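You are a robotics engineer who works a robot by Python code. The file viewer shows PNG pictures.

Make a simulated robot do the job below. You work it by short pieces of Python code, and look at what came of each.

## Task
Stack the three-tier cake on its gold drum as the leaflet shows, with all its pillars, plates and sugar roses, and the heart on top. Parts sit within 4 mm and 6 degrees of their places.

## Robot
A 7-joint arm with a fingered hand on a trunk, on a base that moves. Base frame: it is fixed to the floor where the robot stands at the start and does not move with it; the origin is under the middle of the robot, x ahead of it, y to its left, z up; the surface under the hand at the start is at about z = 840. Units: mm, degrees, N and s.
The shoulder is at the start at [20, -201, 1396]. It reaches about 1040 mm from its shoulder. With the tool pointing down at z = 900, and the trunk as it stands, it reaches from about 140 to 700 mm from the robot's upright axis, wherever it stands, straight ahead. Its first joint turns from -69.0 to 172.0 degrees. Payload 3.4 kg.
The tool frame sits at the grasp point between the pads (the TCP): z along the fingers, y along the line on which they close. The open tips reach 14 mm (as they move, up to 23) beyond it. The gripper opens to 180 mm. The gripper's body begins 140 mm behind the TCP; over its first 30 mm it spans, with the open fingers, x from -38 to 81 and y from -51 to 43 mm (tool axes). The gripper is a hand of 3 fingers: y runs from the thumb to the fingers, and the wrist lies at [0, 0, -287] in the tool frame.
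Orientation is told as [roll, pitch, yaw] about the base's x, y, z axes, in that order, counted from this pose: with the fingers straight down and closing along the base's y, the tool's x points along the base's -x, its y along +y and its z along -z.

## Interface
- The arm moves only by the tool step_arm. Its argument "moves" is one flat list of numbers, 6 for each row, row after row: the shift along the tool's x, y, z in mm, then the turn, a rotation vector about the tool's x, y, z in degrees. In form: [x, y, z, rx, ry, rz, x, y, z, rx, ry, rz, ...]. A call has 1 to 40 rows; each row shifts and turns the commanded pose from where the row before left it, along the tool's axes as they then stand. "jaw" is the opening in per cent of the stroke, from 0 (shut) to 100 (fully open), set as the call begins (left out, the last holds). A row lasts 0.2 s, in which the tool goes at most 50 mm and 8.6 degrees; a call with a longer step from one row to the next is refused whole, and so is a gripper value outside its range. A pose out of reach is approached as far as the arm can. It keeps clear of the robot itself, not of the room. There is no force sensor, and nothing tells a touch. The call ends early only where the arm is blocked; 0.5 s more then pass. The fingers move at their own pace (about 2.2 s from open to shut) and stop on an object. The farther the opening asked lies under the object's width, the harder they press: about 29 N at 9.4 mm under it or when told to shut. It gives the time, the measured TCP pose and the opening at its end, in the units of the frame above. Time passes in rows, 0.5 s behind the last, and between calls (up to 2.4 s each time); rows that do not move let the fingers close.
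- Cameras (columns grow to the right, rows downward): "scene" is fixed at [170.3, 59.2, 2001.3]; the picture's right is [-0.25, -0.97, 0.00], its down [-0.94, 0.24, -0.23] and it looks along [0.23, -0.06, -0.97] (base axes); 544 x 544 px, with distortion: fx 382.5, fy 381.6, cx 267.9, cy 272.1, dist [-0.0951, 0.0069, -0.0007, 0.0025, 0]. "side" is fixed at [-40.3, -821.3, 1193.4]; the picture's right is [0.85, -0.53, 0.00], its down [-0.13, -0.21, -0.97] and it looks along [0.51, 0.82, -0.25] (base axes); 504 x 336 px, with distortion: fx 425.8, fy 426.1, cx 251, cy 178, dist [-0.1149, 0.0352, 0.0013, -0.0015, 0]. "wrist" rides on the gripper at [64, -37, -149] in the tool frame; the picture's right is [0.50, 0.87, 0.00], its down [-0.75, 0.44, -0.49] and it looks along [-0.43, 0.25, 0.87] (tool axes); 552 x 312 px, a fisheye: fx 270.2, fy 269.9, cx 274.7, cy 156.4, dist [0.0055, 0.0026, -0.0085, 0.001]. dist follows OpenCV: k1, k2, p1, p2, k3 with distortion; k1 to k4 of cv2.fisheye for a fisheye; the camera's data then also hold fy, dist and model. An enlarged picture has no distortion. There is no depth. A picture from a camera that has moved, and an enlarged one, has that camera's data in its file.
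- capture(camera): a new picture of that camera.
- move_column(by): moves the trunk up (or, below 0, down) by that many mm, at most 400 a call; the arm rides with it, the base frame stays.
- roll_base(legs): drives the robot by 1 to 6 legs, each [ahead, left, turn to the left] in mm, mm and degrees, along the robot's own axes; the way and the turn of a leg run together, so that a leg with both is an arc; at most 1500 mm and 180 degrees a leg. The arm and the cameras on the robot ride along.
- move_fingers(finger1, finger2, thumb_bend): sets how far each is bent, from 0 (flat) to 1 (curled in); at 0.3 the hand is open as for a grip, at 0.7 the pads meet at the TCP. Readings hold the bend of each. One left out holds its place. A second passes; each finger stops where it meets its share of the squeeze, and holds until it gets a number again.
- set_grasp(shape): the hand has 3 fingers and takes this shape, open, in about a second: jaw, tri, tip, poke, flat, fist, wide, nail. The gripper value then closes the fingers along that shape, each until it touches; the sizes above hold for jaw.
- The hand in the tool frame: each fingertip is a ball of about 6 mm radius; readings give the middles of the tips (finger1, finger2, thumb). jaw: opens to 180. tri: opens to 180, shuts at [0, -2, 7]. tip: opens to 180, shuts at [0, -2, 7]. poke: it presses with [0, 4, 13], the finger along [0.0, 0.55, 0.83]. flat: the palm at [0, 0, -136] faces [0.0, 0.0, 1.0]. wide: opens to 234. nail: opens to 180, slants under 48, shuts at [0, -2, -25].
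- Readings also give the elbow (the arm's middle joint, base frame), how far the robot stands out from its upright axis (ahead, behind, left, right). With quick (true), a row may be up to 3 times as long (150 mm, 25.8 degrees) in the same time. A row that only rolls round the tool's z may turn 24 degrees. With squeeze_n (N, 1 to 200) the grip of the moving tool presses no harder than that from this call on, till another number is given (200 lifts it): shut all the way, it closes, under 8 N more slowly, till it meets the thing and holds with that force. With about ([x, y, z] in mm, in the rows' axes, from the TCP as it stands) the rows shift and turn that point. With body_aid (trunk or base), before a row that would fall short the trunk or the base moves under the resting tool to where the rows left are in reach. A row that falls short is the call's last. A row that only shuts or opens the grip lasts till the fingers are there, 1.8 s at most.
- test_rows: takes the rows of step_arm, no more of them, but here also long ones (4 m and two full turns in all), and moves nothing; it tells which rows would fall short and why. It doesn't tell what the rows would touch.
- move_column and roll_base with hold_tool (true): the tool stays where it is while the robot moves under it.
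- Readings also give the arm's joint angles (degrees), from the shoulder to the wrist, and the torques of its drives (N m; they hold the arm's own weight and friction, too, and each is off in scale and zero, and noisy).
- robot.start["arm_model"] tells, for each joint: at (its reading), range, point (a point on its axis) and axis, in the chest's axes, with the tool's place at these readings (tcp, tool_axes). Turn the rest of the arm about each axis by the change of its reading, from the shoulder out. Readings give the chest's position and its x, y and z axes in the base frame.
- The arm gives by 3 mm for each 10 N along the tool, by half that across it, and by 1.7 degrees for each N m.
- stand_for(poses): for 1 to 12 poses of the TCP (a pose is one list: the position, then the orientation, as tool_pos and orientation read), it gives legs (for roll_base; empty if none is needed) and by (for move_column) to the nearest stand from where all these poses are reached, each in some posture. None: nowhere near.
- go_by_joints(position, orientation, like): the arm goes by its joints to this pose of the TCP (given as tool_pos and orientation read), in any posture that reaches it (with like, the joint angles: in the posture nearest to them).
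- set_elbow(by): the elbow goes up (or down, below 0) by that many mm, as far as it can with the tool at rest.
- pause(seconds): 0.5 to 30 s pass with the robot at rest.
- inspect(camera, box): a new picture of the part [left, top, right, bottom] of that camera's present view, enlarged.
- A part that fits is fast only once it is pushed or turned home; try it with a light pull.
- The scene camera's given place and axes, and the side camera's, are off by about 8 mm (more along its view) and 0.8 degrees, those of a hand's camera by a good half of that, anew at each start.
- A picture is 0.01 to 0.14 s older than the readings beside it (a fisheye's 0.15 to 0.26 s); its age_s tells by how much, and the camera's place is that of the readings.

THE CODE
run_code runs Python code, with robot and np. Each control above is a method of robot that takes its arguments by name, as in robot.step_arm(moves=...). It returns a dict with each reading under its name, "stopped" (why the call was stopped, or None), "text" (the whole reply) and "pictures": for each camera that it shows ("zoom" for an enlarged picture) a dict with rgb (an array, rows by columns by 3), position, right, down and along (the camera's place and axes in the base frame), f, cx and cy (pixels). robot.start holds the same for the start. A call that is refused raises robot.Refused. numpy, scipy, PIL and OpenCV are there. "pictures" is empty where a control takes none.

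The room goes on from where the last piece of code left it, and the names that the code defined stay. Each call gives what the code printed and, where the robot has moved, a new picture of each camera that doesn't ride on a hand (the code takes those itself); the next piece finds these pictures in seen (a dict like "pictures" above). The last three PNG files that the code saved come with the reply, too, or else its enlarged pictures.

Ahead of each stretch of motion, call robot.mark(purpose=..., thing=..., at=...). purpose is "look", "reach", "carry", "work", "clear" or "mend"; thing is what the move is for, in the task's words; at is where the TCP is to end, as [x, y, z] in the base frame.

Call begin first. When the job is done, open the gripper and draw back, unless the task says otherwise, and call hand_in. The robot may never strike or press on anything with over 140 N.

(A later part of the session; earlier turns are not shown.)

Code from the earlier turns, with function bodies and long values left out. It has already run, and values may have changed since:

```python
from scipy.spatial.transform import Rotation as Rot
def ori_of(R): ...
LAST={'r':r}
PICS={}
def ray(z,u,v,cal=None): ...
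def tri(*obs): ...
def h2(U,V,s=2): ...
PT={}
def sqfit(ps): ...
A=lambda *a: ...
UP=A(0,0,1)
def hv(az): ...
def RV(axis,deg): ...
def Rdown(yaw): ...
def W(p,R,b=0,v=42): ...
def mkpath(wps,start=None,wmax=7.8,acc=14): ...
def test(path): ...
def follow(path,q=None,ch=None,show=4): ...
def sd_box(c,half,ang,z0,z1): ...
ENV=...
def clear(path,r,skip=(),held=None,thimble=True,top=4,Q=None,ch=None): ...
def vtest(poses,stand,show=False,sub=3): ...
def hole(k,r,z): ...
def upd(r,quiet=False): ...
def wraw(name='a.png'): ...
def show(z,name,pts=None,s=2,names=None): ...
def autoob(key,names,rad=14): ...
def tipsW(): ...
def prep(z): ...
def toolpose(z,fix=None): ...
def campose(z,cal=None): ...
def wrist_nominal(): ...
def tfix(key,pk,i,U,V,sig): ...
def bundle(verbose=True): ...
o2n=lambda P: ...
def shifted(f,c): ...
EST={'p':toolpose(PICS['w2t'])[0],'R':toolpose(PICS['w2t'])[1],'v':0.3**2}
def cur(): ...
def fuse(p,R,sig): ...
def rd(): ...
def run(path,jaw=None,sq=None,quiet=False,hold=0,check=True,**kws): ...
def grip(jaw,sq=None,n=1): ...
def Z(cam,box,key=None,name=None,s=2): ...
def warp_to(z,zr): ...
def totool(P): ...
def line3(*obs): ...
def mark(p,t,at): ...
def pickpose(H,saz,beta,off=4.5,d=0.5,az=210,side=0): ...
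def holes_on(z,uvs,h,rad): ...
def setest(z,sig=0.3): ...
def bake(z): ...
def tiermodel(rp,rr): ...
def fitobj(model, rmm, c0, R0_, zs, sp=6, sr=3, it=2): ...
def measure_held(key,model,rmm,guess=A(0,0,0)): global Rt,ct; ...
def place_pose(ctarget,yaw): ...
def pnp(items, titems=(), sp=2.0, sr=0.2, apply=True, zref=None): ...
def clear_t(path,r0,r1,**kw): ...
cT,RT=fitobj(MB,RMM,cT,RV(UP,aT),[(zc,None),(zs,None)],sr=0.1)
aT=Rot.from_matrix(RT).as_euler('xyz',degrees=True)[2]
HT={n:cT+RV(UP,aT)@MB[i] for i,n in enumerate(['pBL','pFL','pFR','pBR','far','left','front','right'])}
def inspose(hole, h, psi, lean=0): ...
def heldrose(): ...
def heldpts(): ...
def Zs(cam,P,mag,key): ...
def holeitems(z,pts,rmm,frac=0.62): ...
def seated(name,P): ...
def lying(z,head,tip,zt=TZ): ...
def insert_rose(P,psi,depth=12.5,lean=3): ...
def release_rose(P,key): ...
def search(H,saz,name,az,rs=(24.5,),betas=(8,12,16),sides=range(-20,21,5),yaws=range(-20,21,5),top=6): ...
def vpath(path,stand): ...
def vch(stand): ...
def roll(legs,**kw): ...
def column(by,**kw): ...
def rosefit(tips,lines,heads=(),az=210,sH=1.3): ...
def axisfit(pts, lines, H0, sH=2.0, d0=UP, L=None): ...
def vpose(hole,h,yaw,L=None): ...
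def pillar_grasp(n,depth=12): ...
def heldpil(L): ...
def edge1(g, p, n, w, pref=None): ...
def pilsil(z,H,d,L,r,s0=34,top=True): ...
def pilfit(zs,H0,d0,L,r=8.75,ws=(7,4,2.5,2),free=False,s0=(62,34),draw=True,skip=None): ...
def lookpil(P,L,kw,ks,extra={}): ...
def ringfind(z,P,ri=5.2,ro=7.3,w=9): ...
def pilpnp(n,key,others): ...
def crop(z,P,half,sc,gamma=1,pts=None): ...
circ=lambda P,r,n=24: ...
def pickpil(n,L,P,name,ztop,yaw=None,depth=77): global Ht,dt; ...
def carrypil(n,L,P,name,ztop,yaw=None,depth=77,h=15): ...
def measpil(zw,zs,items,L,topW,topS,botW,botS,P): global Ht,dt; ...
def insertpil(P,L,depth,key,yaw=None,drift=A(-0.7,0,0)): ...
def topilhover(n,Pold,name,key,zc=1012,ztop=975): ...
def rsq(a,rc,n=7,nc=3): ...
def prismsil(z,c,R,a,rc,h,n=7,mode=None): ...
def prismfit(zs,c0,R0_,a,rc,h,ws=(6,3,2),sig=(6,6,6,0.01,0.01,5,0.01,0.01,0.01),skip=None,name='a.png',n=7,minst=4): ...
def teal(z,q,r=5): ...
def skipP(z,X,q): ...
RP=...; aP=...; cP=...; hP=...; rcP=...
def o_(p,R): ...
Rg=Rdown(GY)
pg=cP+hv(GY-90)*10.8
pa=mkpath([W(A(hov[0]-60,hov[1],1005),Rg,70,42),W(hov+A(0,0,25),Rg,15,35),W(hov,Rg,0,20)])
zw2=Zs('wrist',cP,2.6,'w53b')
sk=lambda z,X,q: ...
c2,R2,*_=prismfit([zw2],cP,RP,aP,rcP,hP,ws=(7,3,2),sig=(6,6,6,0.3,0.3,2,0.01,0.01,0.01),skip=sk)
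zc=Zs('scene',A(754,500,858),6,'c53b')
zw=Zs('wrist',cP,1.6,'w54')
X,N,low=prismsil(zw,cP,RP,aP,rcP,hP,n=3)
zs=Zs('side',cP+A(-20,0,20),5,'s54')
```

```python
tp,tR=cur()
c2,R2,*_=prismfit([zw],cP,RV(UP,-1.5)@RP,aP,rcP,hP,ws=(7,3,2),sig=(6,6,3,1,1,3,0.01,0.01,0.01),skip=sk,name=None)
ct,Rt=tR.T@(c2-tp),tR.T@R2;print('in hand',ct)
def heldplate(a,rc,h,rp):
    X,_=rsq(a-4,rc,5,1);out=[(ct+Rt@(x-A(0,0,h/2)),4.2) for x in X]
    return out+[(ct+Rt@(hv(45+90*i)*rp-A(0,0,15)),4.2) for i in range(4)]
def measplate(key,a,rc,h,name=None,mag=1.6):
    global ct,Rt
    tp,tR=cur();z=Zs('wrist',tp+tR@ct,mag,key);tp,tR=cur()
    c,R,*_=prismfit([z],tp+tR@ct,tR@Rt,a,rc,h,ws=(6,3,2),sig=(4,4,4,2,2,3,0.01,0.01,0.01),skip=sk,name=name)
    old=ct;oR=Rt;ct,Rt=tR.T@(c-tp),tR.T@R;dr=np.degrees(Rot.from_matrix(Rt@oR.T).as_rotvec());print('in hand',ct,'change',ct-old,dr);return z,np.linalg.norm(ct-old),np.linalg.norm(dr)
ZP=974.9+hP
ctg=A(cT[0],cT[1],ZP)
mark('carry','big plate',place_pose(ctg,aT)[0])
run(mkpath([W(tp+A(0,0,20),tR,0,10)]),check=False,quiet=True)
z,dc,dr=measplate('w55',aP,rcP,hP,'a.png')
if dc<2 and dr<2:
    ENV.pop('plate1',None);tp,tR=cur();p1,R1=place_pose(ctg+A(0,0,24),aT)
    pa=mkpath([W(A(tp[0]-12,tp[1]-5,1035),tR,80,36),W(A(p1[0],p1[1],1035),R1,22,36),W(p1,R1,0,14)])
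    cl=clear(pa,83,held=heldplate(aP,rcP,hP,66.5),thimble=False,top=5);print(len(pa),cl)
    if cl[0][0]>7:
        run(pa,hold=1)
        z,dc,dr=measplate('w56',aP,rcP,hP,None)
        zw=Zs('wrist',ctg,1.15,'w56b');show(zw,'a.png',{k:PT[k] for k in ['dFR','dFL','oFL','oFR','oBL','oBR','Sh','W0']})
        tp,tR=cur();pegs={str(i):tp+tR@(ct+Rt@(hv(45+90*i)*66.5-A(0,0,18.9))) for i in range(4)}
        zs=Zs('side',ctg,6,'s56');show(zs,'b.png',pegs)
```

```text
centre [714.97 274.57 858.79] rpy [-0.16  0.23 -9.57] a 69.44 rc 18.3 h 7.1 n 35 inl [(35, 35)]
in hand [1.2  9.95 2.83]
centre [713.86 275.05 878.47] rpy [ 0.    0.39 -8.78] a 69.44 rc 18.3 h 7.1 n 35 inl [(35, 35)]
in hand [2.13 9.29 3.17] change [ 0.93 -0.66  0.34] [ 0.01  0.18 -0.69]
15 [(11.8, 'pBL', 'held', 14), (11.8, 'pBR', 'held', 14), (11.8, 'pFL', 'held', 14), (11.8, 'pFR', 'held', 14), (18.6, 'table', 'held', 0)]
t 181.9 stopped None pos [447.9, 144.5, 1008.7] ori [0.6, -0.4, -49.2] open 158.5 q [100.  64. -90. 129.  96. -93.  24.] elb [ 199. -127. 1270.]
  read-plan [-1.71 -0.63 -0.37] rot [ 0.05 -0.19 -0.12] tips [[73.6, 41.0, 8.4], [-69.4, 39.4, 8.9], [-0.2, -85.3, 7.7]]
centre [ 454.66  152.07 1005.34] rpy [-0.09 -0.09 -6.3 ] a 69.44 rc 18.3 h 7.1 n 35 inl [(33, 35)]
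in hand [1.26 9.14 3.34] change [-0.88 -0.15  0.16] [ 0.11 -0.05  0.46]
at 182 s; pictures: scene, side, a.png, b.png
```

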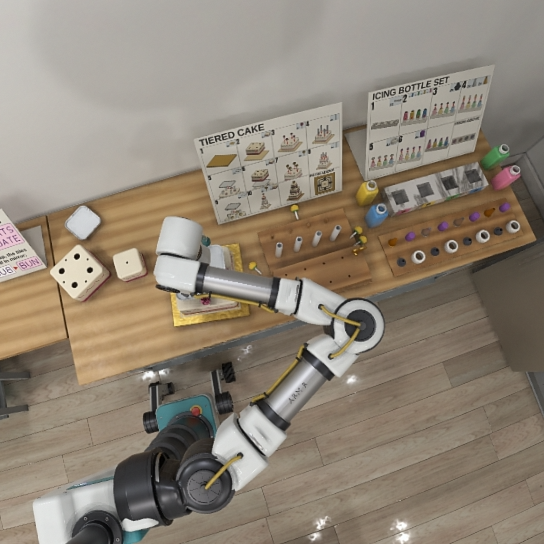

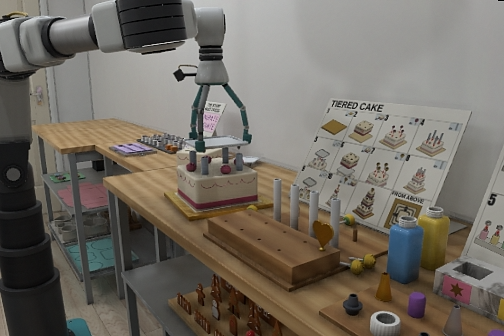

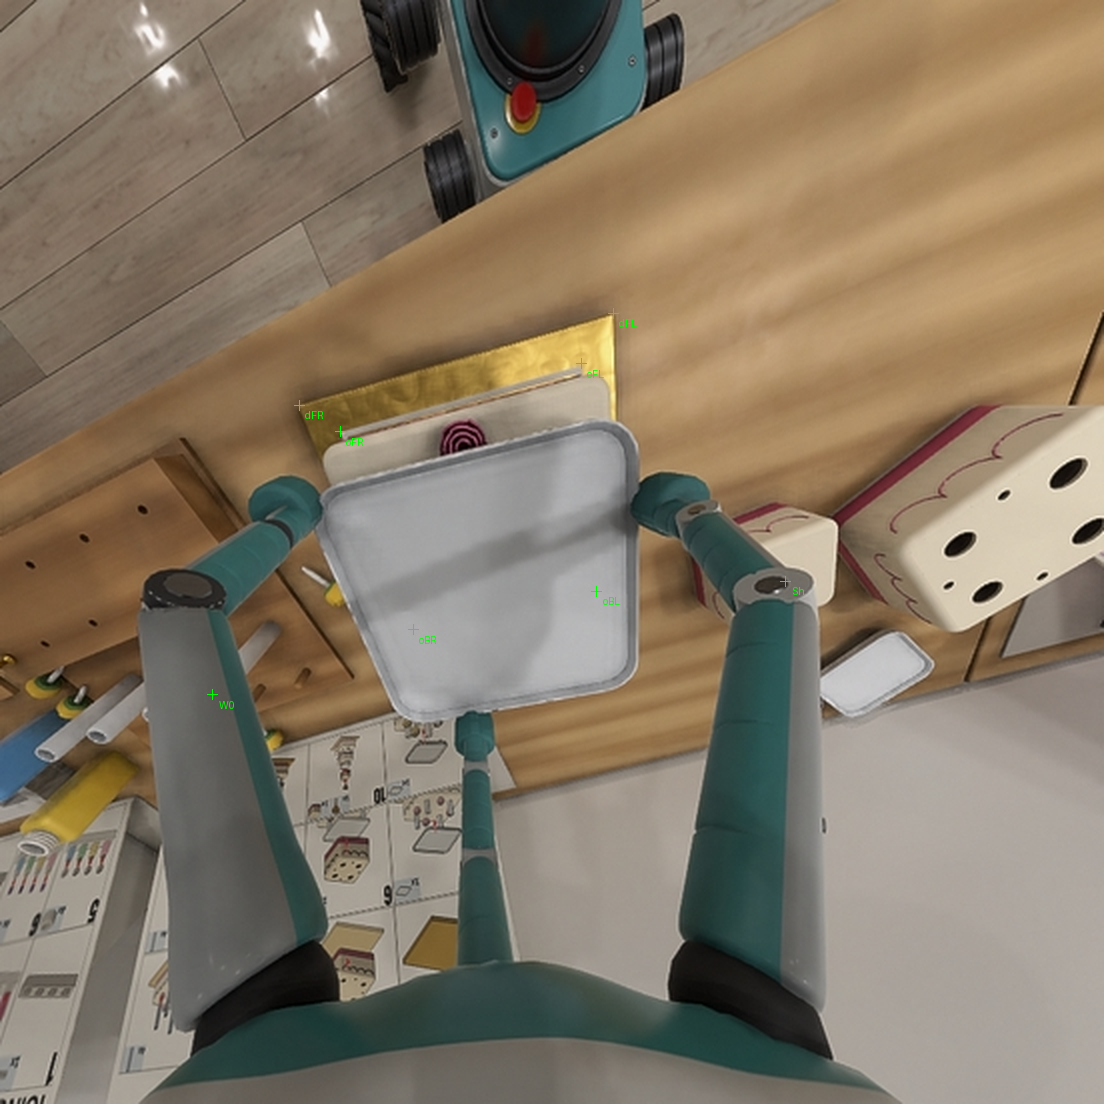

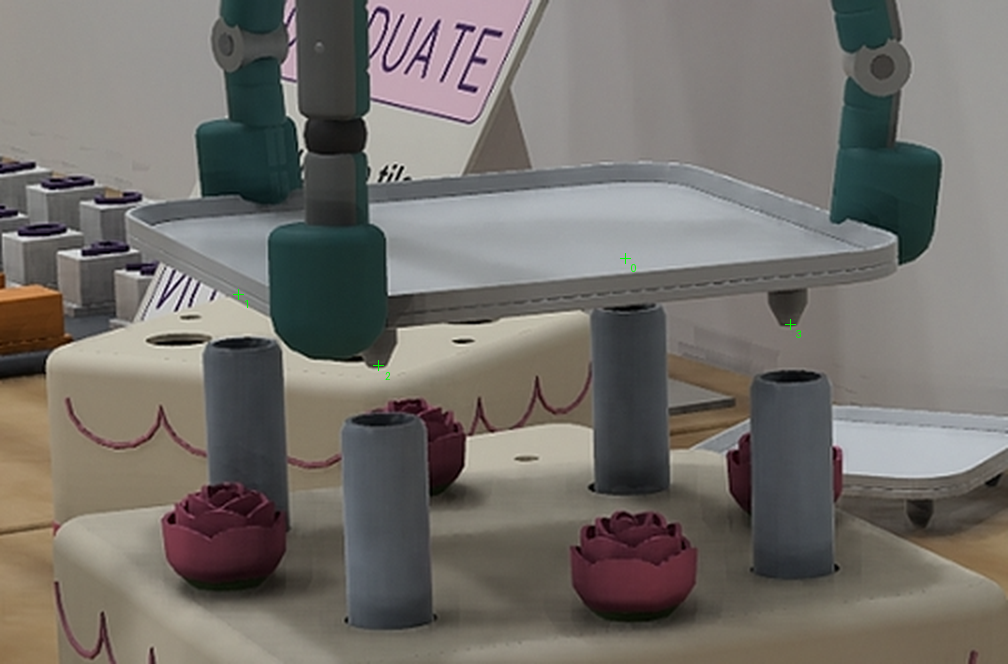

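```python
zw=PICS['w56b'];zs=PICS['s56'];zc=Zs('scene',ctg,6,'c56')
items=[(zw,PT['dFR'],*h2(299,406)),(zw,PT['dFL'],*h2(613,314))]+holeitems(zw,[PT[k] for k in ['hf0','hf1','hb1']],3.5)+holeitems(zw,[PT[k] for k in ['MpR','MpF']],9.75)
pnp(items)
tp,tR=cur()
def skip3(z,X,q):
    return teal(z,q,3)
c3,R3,*_=prismfit([PICS['w56'],zs,zc],tp+tR@ct,tR@Rt,aP,rcP,hP,ws=(4,2.5,2),sig=(4,4,4,2,2,3,0.01,0.01,0.01),skip=skip3)
# pillar tops
z52=PICS['w52']
it=[(z52,PT['dFR'],*h2(95,457)),(z52,PT['dFL'],*h2(547,207))]+holeitems(z52,[PT['Sh']],3)
u,v,s=ringfind(z52,PT['W0']);it.append((z52,PT['W0'],u,v))
e0=dict(EST);pnp(it);EST.update(e0)
tops={}
for k,(U,V) in {'pFL':(242,343),'pFR':(384,420),'pBR':(791,377)}.items():
    u,v,s=ringfind(z52,HT[k]+A(0,0,42.9));Pq,e=tri((z52,u,v),(zs,*h2(U,V)));tops[k]=Pq;print(k,Pq,Pq-HT[k],e)
tops['pBL']=PT['tBL'];print(sqfit([tops[k] for k in ['pBL','pFL','pFR','pBR']]))
```

```text
pnp fix [-0.44  0.35  1.04 -0.05 -0.09  0.01] res px [0.3 0.2 0.4 0.6 2.7 0.  0.1] pose [ 448.08  145.49 1009.64]
centre [ 454.3   152.13 1005.58] rpy [-0.21 -0.18 -6.38] a 69.44 rc 18.3 h 7.1 n 90 inl [(24, 35), (25, 30), (17, 25)]
pnp fix [ 0.11  0.16 -0.92  0.03 -0.02  0.13] res px [0.3 0.  0.1 0.2] pose [ 402.28  109.04 1013.27]
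pFL [413.66 204.27 975.05] [ 0.5  -0.1  43.06] [0.04110728850793785, 0.04110728850786214]
pFR [403.23 110.09 974.86] [-0.5  -0.64 42.87] [0.08017093120829137, 0.08017093120842213]
pBR [496.6  100.65 974.92] [-0.78 -0.65 42.93] [0.05861260501054009, 0.05861260501044126]
(array([455.27, 152.38, 974.93]), np.float64(38.81990249213032), array([67.18, 66.51, 67.06, 66.21]))
at 182 s; pictures: a.png
```

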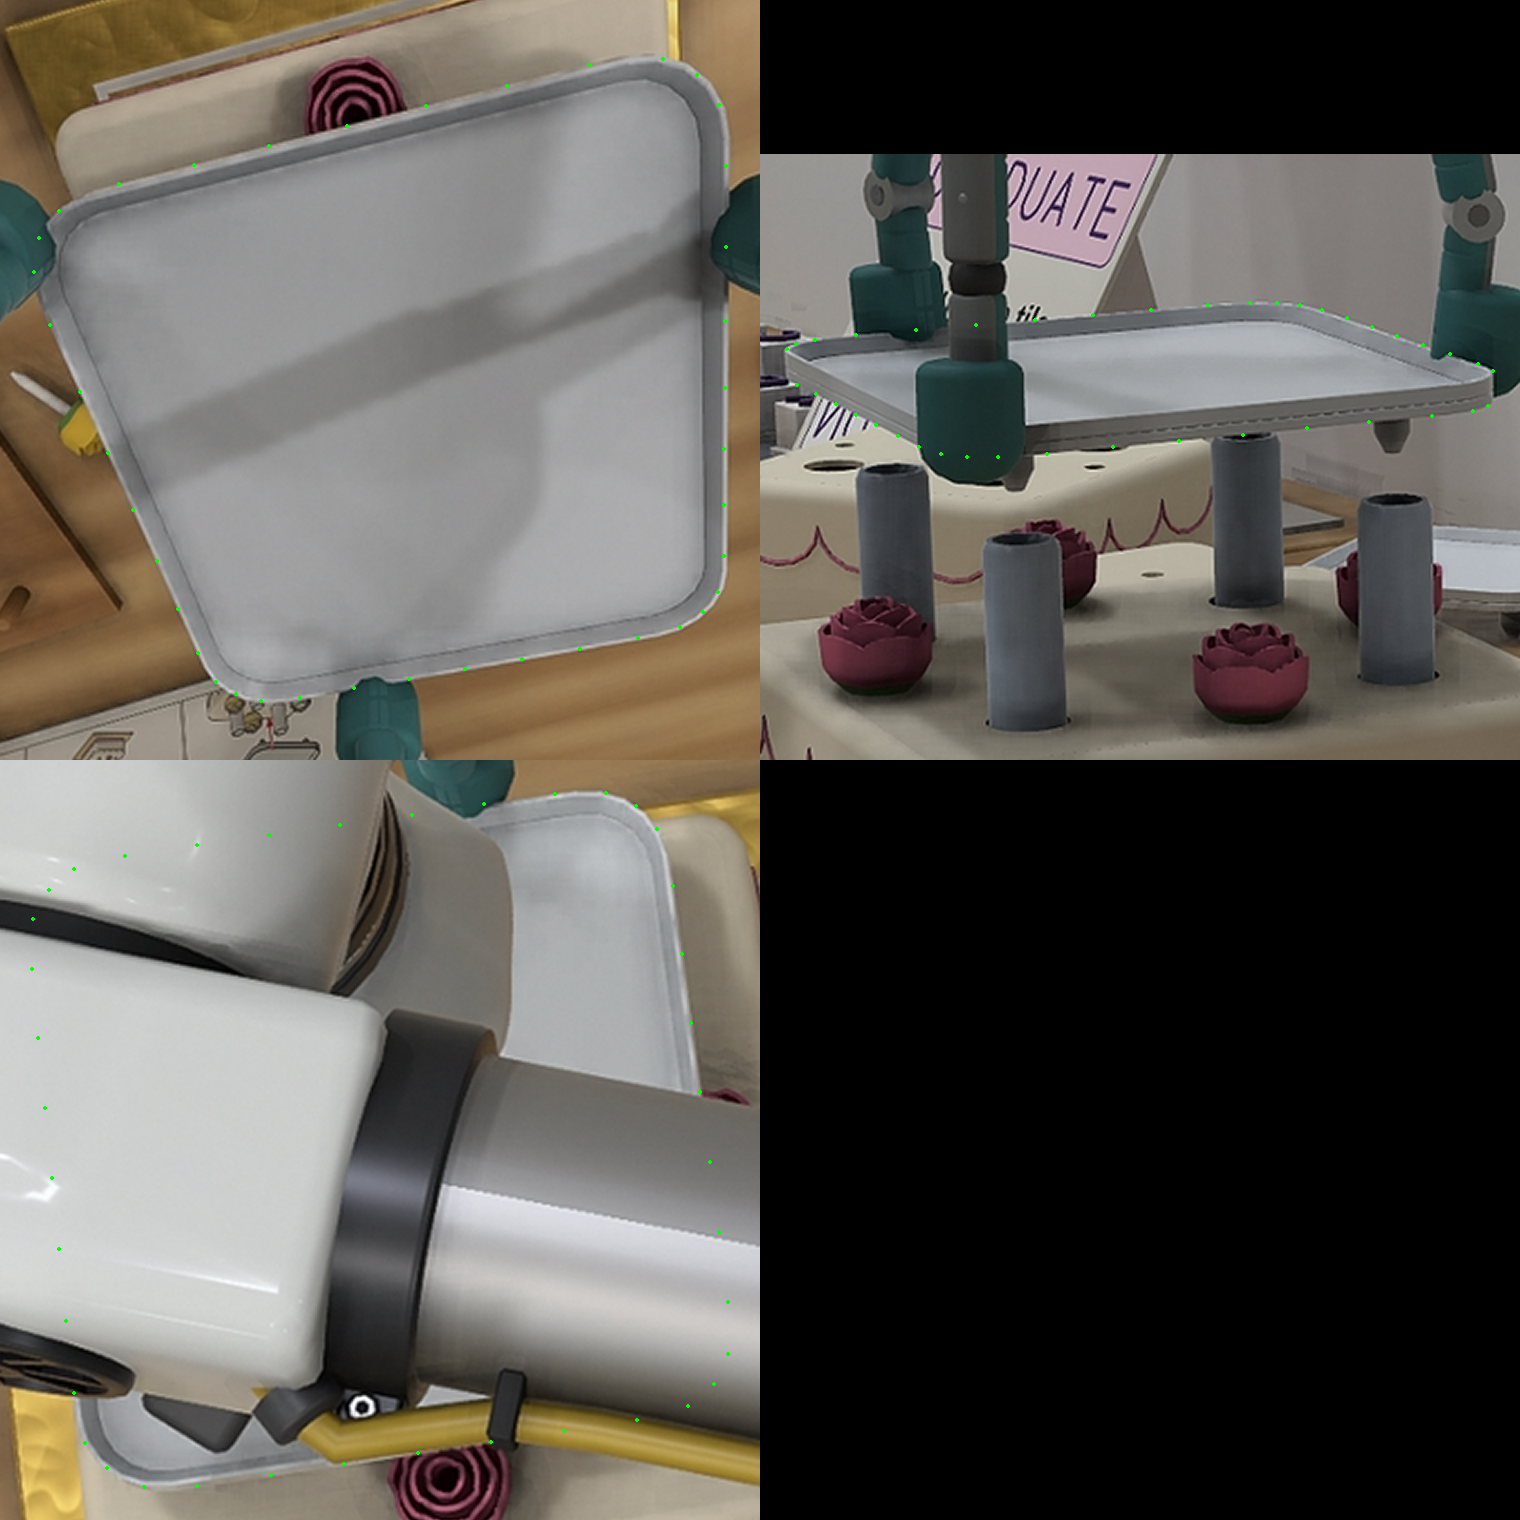

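```python
tp,tR=cur();ct,Rt=tR.T@(c3-tp),tR.T@R3
ctg=A(455.0,152.7,ZP)
p1,R1=place_pose(ctg+A(0,0,14),-6.0);p2,R2=place_pose(ctg+A(-0.2,0,-0.8),-6.0)
run(mkpath([W(p1,R1,1,5),W(p2,R2,0,4)]),check=False)
z,dc,dr=measplate('w57',aP,rcP,hP,None)
zs=Zs('side',ctg,6,'s57');X,N,low=prismsil(zs,ctg,RV(UP,-6),aP,rcP,hP,n=3);show(zs,'b.png',{str(i):x for i,x in enumerate(X)})
zc=Zs('scene',A(581,523,910),6,'c57');show(zc,'a.png',{k:PT[k] for k in ['MpB','MpL','MpR','MpF']})
```

```text
t 183.9 stopped None pos [449.6, 145.4, 985.2] ori [0.5, -0.4, -48.7] open 158.3 q [ 98.  65. -91. 129.  94. -91.  23.] elb [ 203. -127. 1262.]
  read-plan [ 0.96 -0.6  -0.  ] rot [-0.19 -0.06  0.08] tips [[73.6, 41.0, 8.4], [-69.8, 40.3, 9.0], [0.7, -83.8, 7.4]]
centre [455.13 152.83 981.86] rpy [-0.01 -0.08 -5.76] a 69.44 rc 18.3 h 7.1 n 35 inl [(33, 35)]
in hand [1.37 9.4  3.45] change [ 0.37  0.39 -0.69] [-0.11  0.   -0.22]
at 184 s; pictures: scene, side, b.png, a.png
```

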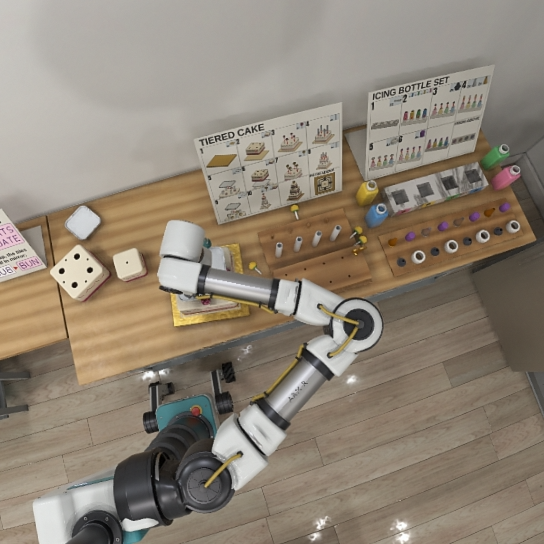

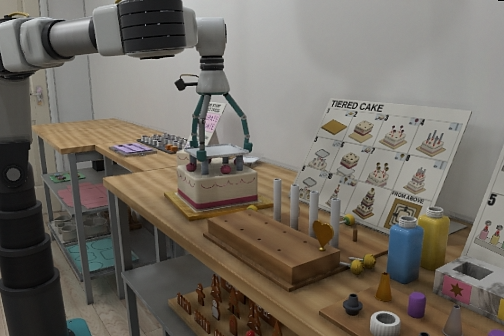

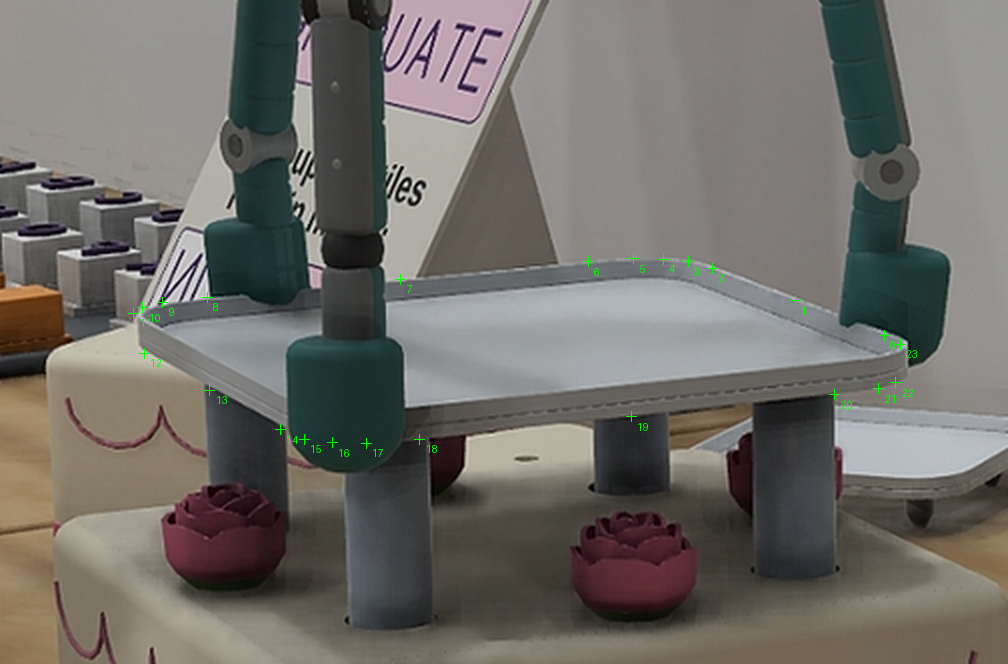

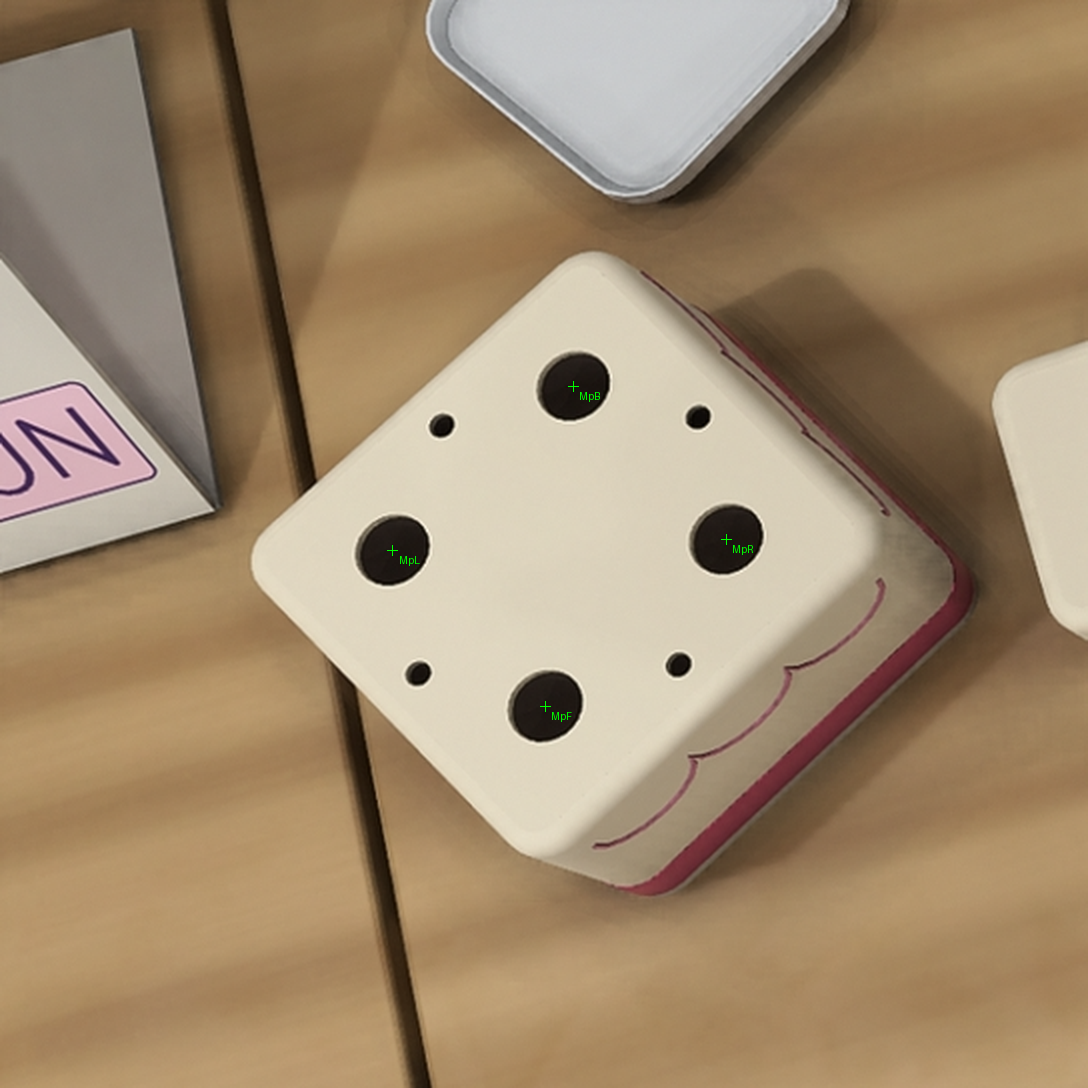

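```python
MM=tiermodel(44.0,48.1);RM=[9.75]*4+[3.2]*4
c_,a_,_=sqfit([PT[k] for k in ['MpB','MpL','MpR','MpF']]);print(c_,a_)
cM,RMd=fitobj(MM,RM,c_,RV(UP,a_+45),[(zc,None)],sp=1,sr=0.3)
aM=Rot.from_matrix(RMd).as_euler('xyz',degrees=True)[2];cM[2]=910;print(cM,aM)
GY=aM-90;Rg=Rdown(GY);pg=cM+hv(aM)*9+A(0,0,-14);hov=pg+A(0,0,48)
tp,tR=cur();ENV['plate1']=sd_box(ctg,69.5,-6,975,982)
pa=mkpath([W(A(tp[0],tp[1],1030),tR,22,30),W(A(hov[0]-10,hov[1]-40,1030),Rg,60,42),W(hov+A(0,0,15),Rg,10,35),W(hov,Rg,0,20)])
cl=clear(pa,96,thimble=False,top=6);print(len(pa),cl)
mark('clear','big plate',A(tp[0],tp[1],1030))
grip(180/2.34)
mark('reach','middle tier',pg)
run(pa)
zw=Zs('wrist',cM,1.5,'w58');show(zw,'a.png',{str(i):cM+RV(UP,aM)@m for i,m in enumerate(MM)})
zs=Zs('side',ctg,6,'s58');zc=Zs('scene',ctg,6,'c58')
cP1,RP1,*_=prismfit([zs,zc],ctg+A(0.5,-0.5,0),RV(UP,-6),aP,rcP,hP,ws=(4,2.5,2),sig=(4,4,4,2,2,3,0.01,0.01,0.01),skip=skip3,name='b.png')
```

```text
[581.08 522.06 909.98] -12.999626505240187
fit n 8 res px [0.1 0.1 0.1 0.3 0.1 0.1 0.1 0.1] centre [581.29 522.16 909.9 ] rpy [ 0.02  0.06 32.02]
[581.29 522.16 910.  ] 32.02036708747796
16 [(2.0, 'plate1', 'f2_0', 0), (24.1, 'pFR', 'f2_0', 0), (24.4, 'pFL', 'f0_0', 0), (27.5, 'mid', 'f0_0', 15), (29.7, 'pBR', 'f1_0', 0), (31.9, 'rB', 'f1_0', 0)]
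grip: t 185.3 open 179.4 tips [[83.3, 48.5, 6.5], [-83.4, 48.1, 7.0], [0.7, -95.9, 7.2]] pos [449.2, 145.8, 984.7] None
t 189.0 stopped None pos [588.2, 527.8, 943.6] ori [-0.1, 0.1, -57.8] open 179.5 q [ 94.   4. -94.  78.  92. -87.  42.] elb [ 394.  218. 1254.]
  read-plan [-0.72  0.87 -0.4 ] rot [0.03 0.14 0.18] tips [[83.3, 48.5, 6.5], [-83.0, 48.0, 8.0], [0.7, -95.9, 7.2]]
centre [455.81 152.14 982.08] rpy [-0.09  0.01 -5.9 ] a 69.45 rc 18.3 h 7.1 n 73 inl [(36, 38), (33, 35)]
at 189 s; pictures: scene, side, a.png, b.png
```

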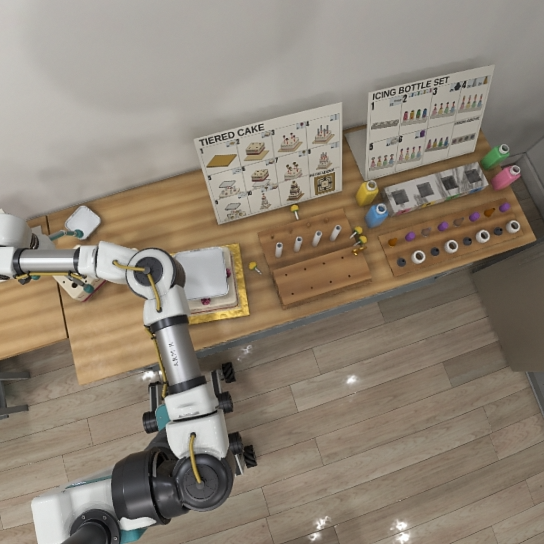

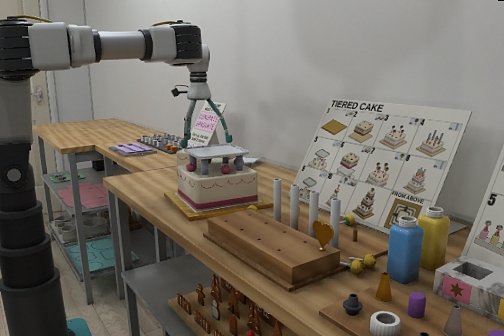

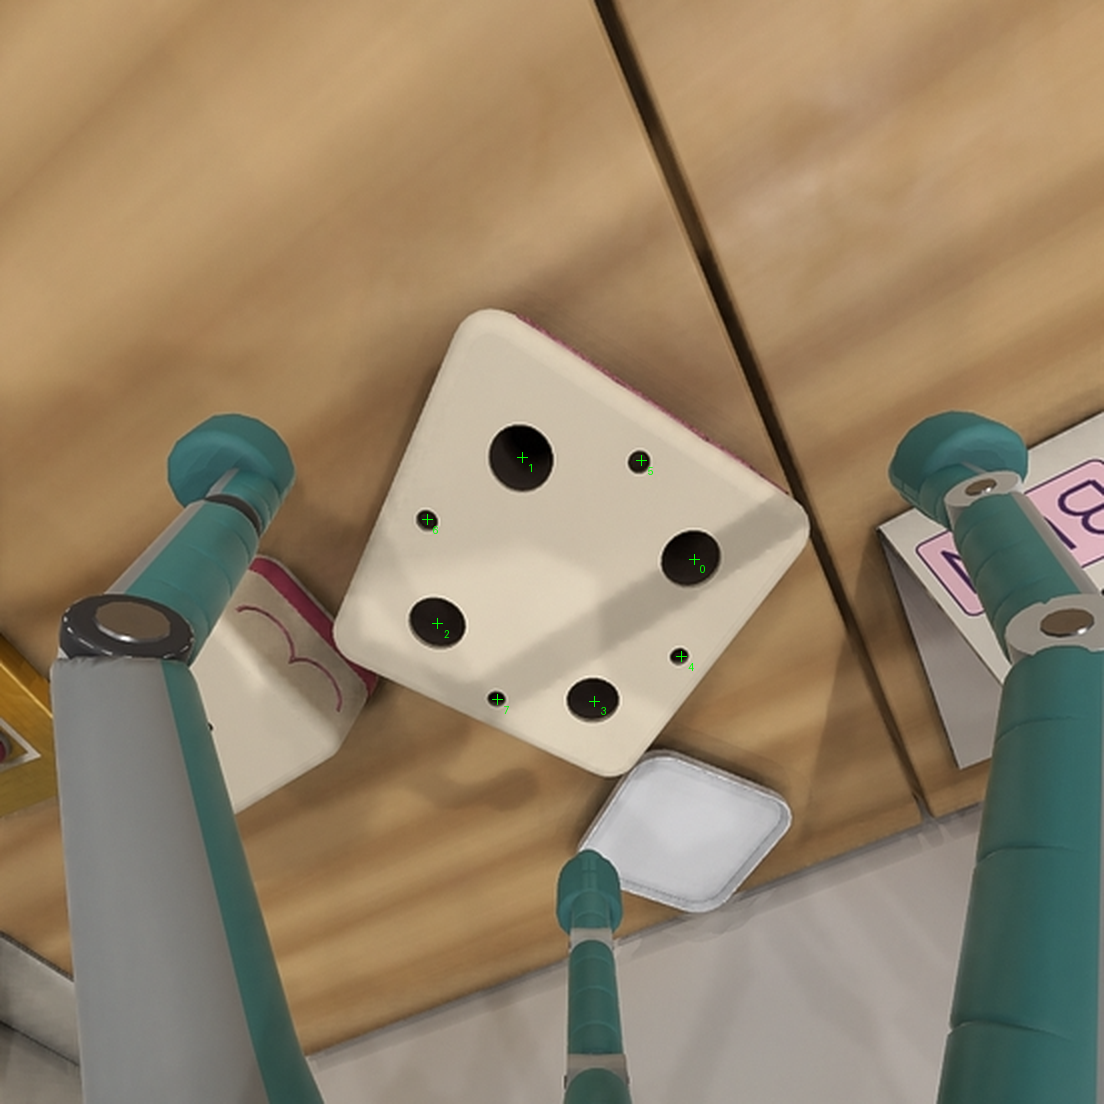

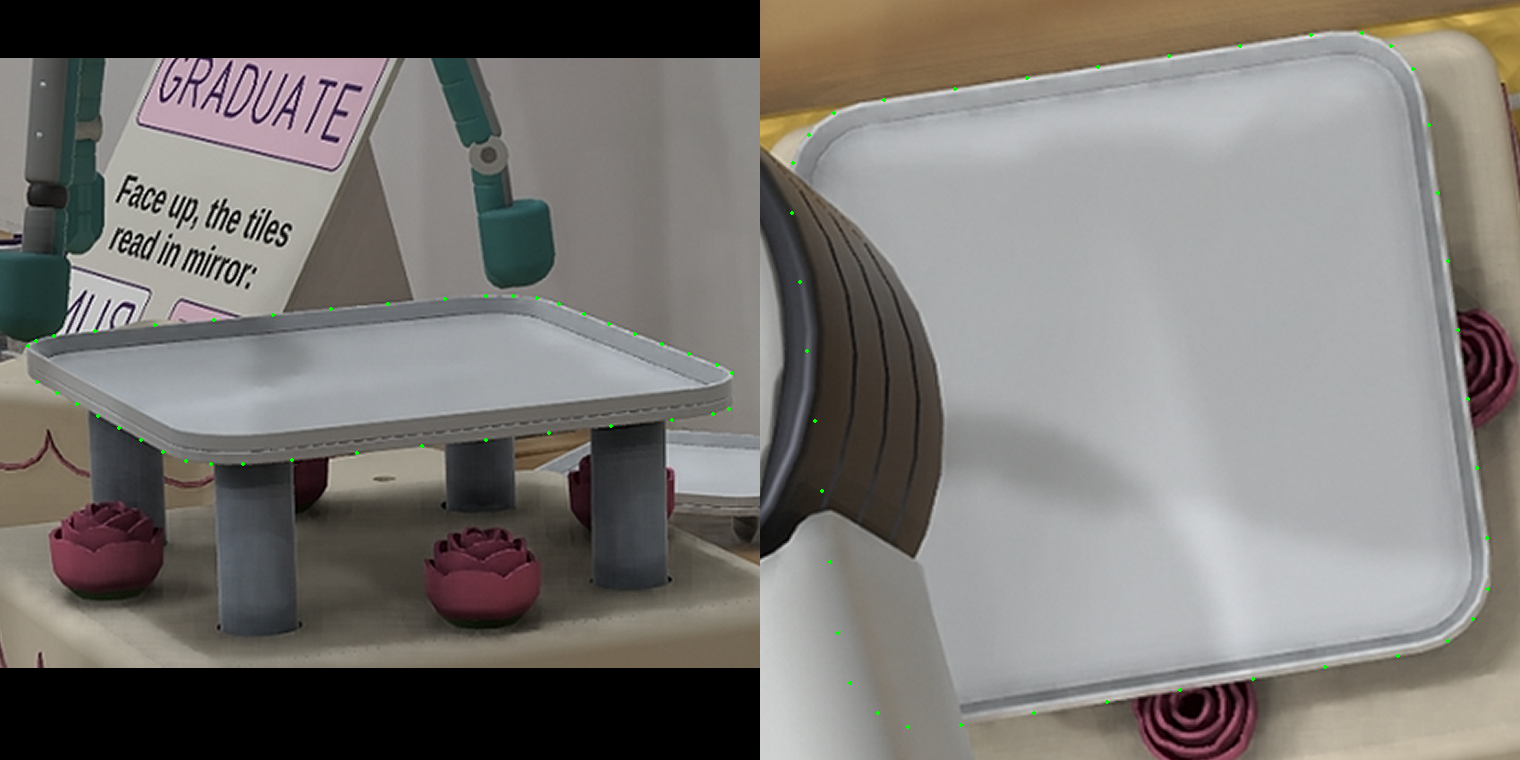

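```python
pnp(holeitems(zw,[cM+RV(UP,aM)@m for m in MM[:4]],9.75)+holeitems(zw,[cM+RV(UP,aM)@m for m in MM[4:]],3.2))
Zs('wrist',A(754,500,858),4,'w58p')
run(mkpath([W(pg+A(0,0,28),Rg,6,14),W(pg,Rg,0,12)]),check=False)
grip(110/2.34,200,n=5)
tp,tR=cur();ct,Rt=tR.T@(cM-tp),tR.T@RV(UP,aM)
z,c,R,dc=measure_held('w59',MM,RM)
ZM=977.7+69.7;cMt=A(455.3,152.7,ZM)
mark('carry','middle tier',place_pose(cMt,-5.9)[0])
run(mkpath([W(tp+A(0,0,18),tR,0,8)]),check=False,quiet=True)
z,c,R,dc=measure_held('w60',MM,RM);show(z,'a.png',{str(i):c+R@m for i,m in enumerate(MM)});print(LAST['r']['fingertips'])
```

```text
pnp fix [-0.05  0.86  1.7  -0.   -0.    0.03] res px [0.1 0.2 0.2 0.3 0.1 0.2 0.2 0.2] pose [588.29 528.86 944.49]
t 190.5 stopped None pos [590.3, 525.2, 894.2] ori [-0.2, 0.2, -58.0] open 179.5 q [ 90.   3. -96.  77.  89. -83.  42.] elb [ 395.  218. 1230.]
  read-plan [ 1.38 -1.73 -1.8 ] rot [ 0.06  0.28 -0.02] tips [[83.3, 48.5, 6.5], [-83.0, 48.0, 8.0], [0.7, -95.9, 7.2]]
grip: t 193.2 open 128.0 tips [[65.9, 35.2, 8.7], [-64.9, 35.3, 8.0], [0.5, -63.2, 8.3]] pos [590.0, 525.3, 894.0] None
fit n 4 res px [0.  0.  0.  0.1] centre [591.29 528.52 910.32] rpy [-0.15  0.39 31.82]
fit n 8 res px [0.4 0.4 0.2 0.4 0.5 0.4 0.2 0.2] centre [591.43 528.45 910.38] rpy [-0.13  0.2  31.81]
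in hand [  0.55   2.87 -15.24] change [ 0.09 11.94 -0.89]
fit n 4 res px [0.1 0.1 0.  0. ] centre [593.48 529.17 927.82] rpy [-0.1   0.26 31.78]
fit n 8 res px [0.4 0.4 0.2 0.5 0.5 0.5 0.3 0.2] centre [593.63 529.08 927.9 ] rpy [-0.08  0.05 31.78]
in hand [  0.37   5.04 -14.55] change [-0.18  2.17  0.69]
[[66.6, 39.1, 8.4], [-64.6, 39.5, 7.3], [-0.4, -61.4, 8.1]]
at 195 s; pictures: scene, side, a.png
```

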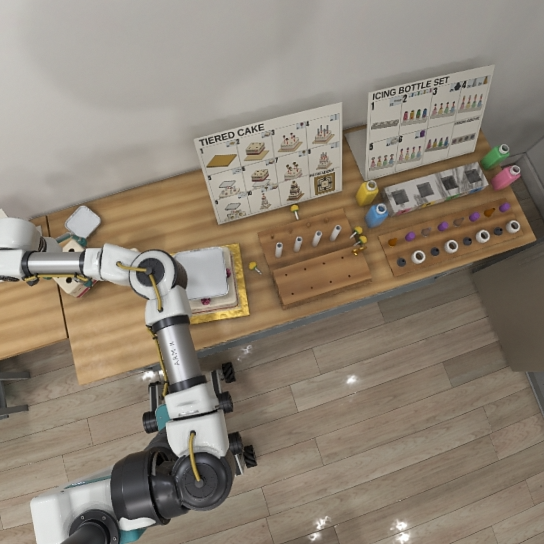

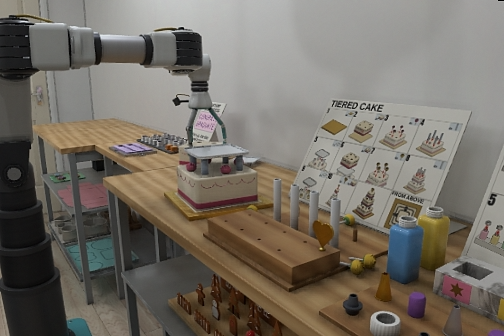

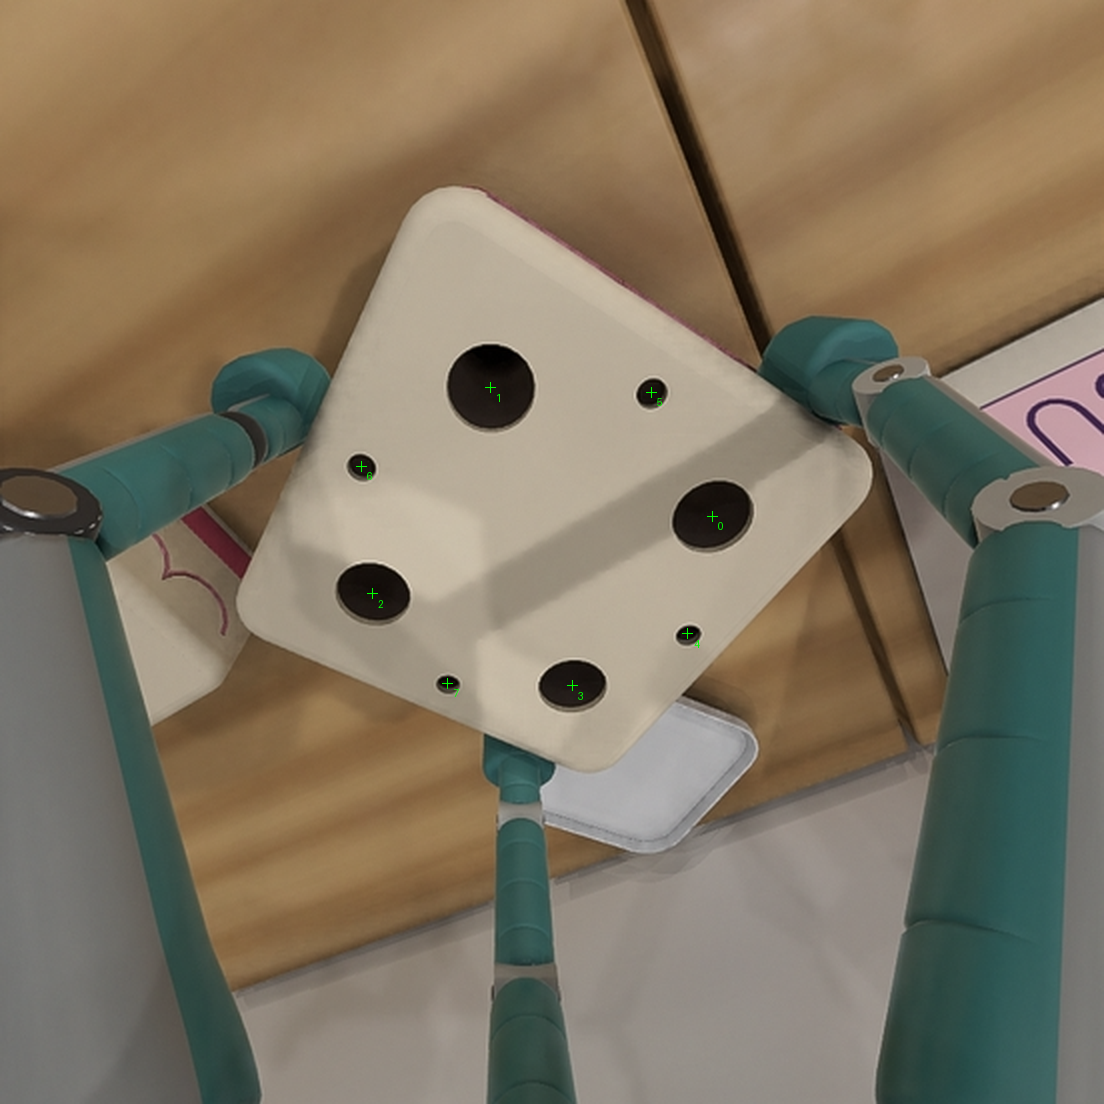

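```python
z,c,R,dc=measure_held('w61',MM,RM);print(LAST['r']['time_s'],z.get('age_s'))
tp,tR=cur();p1,R1=place_pose(cMt+A(0,0,14),-5.9)
def heldtier(a,h):
    X,_=rsq(a-5,6,5,1);return [(ct+Rt@(x-A(0,0,zz)),5) for x in X for zz in (h-5,h/2)]
ENV.pop('mid',None)
zt=p1[2]+28
pa=mkpath([W(A(tp[0]-8,tp[1]-10,zt),tR,90,34),W(A(p1[0],p1[1],zt),R1,22,34),W(p1,R1,0,12)],acc=9)
print(len(pa),clear(pa,(76,76,62),held=heldtier(62,69.7),thimble=False,top=5),test(pa),ori_of(R1));Q=follow(pa,show=6)
```

```text
fit n 4 res px [0.1 0.1 0.  0.1] centre [593.51 529.18 927.78] rpy [-0.09  0.26 31.79]
fit n 8 res px [0.4 0.4 0.2 0.5 0.5 0.4 0.3 0.2] centre [593.64 529.1  927.86] rpy [-0.04  0.06 31.79]
in hand [  0.39   5.06 -14.52] change [0.02 0.03 0.04]
194.5 0.23
20 [(9.7, 'plate1', 'held', 19), (15.7, 'plate2', 'held', 0), (16.7, 'pBL', 'held', 19), (16.7, 'pBR', 'held', 19), (16.7, 'pFL', 'held', 19)] every row is in reach [ -0.13   0.12 -95.56]
0 [590. 526. 913.] [ 91.   5. -95.  79.  90. -84.  42.] elb [ 398.  214. 1236.] 
6 [ 571.  486. 1062.] [104.  11. -90.  86. 102. -93.  46.] elb [ 388.  168. 1324.] 
12 [ 503.  298. 1075.] [111.  41. -94. 114. 106. -92.  64.] elb [ 308.  -14. 1343.] 
18 [ 450.  153. 1056.] [114.  63. -98. 126. 105. -93.  68.] elb [ 200. -116. 1316.] 
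19 [ 450.  153. 1047.] [113.  64. -99. 127. 104. -92.  68.] elb [ 200. -117. 1313.]
at 195 s; pictures: scene, side, 554_zoom.png
```

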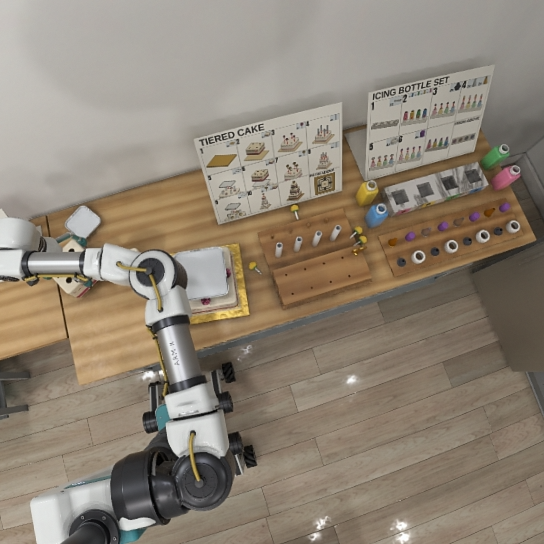

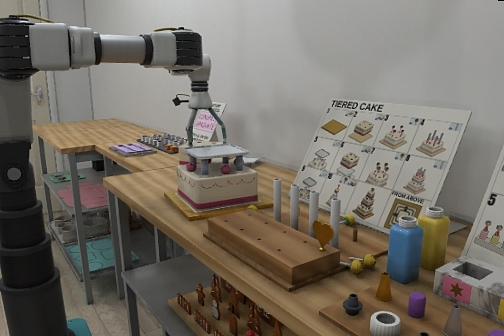

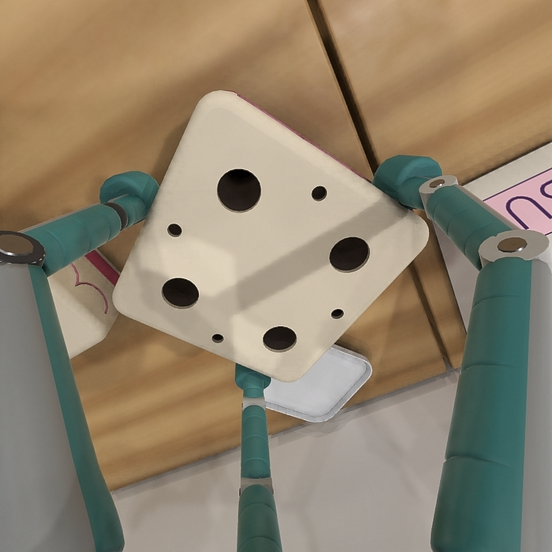

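```python
import linecache,re
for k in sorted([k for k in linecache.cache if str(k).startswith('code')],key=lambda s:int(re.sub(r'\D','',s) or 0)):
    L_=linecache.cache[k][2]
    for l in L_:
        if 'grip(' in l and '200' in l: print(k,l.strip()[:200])
print(LAST['r']['bend'],LAST['r']['opening'])
```

```text
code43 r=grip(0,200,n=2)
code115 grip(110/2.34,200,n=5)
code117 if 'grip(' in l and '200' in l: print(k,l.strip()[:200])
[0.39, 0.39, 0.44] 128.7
at 195 s; pictures: none, as the robot has not moved
```

```python
p1,R1=place_pose(cMt+A(0,0,16),-5.9);p1=p1-R1@A(0,3,0)
pa=mkpath([W(A(tp[0]-8,tp[1]-10,zt),tR,90,34),W(A(p1[0],p1[1],zt),R1,22,34),W(p1,R1,0,12)],acc=9)
run(pa,jaw=103/2.34,hold=2)
z,c,R,dc=measure_held('w62',MM,RM,guess=A(0,3,0))
zw=Zs('wrist',cMt,1.3,'w62b');X,N,low=prismsil(zw,cP1,RP1,aP,rcP,hP,n=3)
show(zw,'a.png',{**{k:PT[k] for k in ['dFR','dFL','oFL','oFR','oBL','oBR','Sh','W0']},**{str(i):x for i,x in enumerate(X)}})
zs=Zs('side',cMt-A(0,0,35),5,'s62');show(zs,'b.png',{str(i):c+R@m for i,m in enumerate(MM)})
```

```text
t 199.0 stopped None pos [446.7, 151.2, 1047.6] ori [0.0, 0.2, -95.9] open 126.9 q [106.  63. -90. 127. 103. -96.  71.] elb [ 206. -122. 1291.]
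  read-plan [-0.51 -1.93 -1.3 ] rot [ 0.07 -0.14 -0.34] tips [[64.8, 41.1, 7.5], [-64.5, 39.9, 7.9], [0.4, -59.9, 8.1]]
fit n 4 res px [0. 0. 0. 0.] centre [ 453.26  150.51 1061.75] rpy [ 0.3  -0.78 -6.37]
fit n 8 res px [0.2 0.4 0.4 0.2 0.2 0.3 0.4 0.3] centre [ 453.28  150.44 1061.95] rpy [ 0.34 -0.56 -6.37]
in hand [ -0.11   6.78 -14.11] change [-0.5   1.72  0.4 ]
at 199 s; pictures: scene, side, a.png, b.png
```

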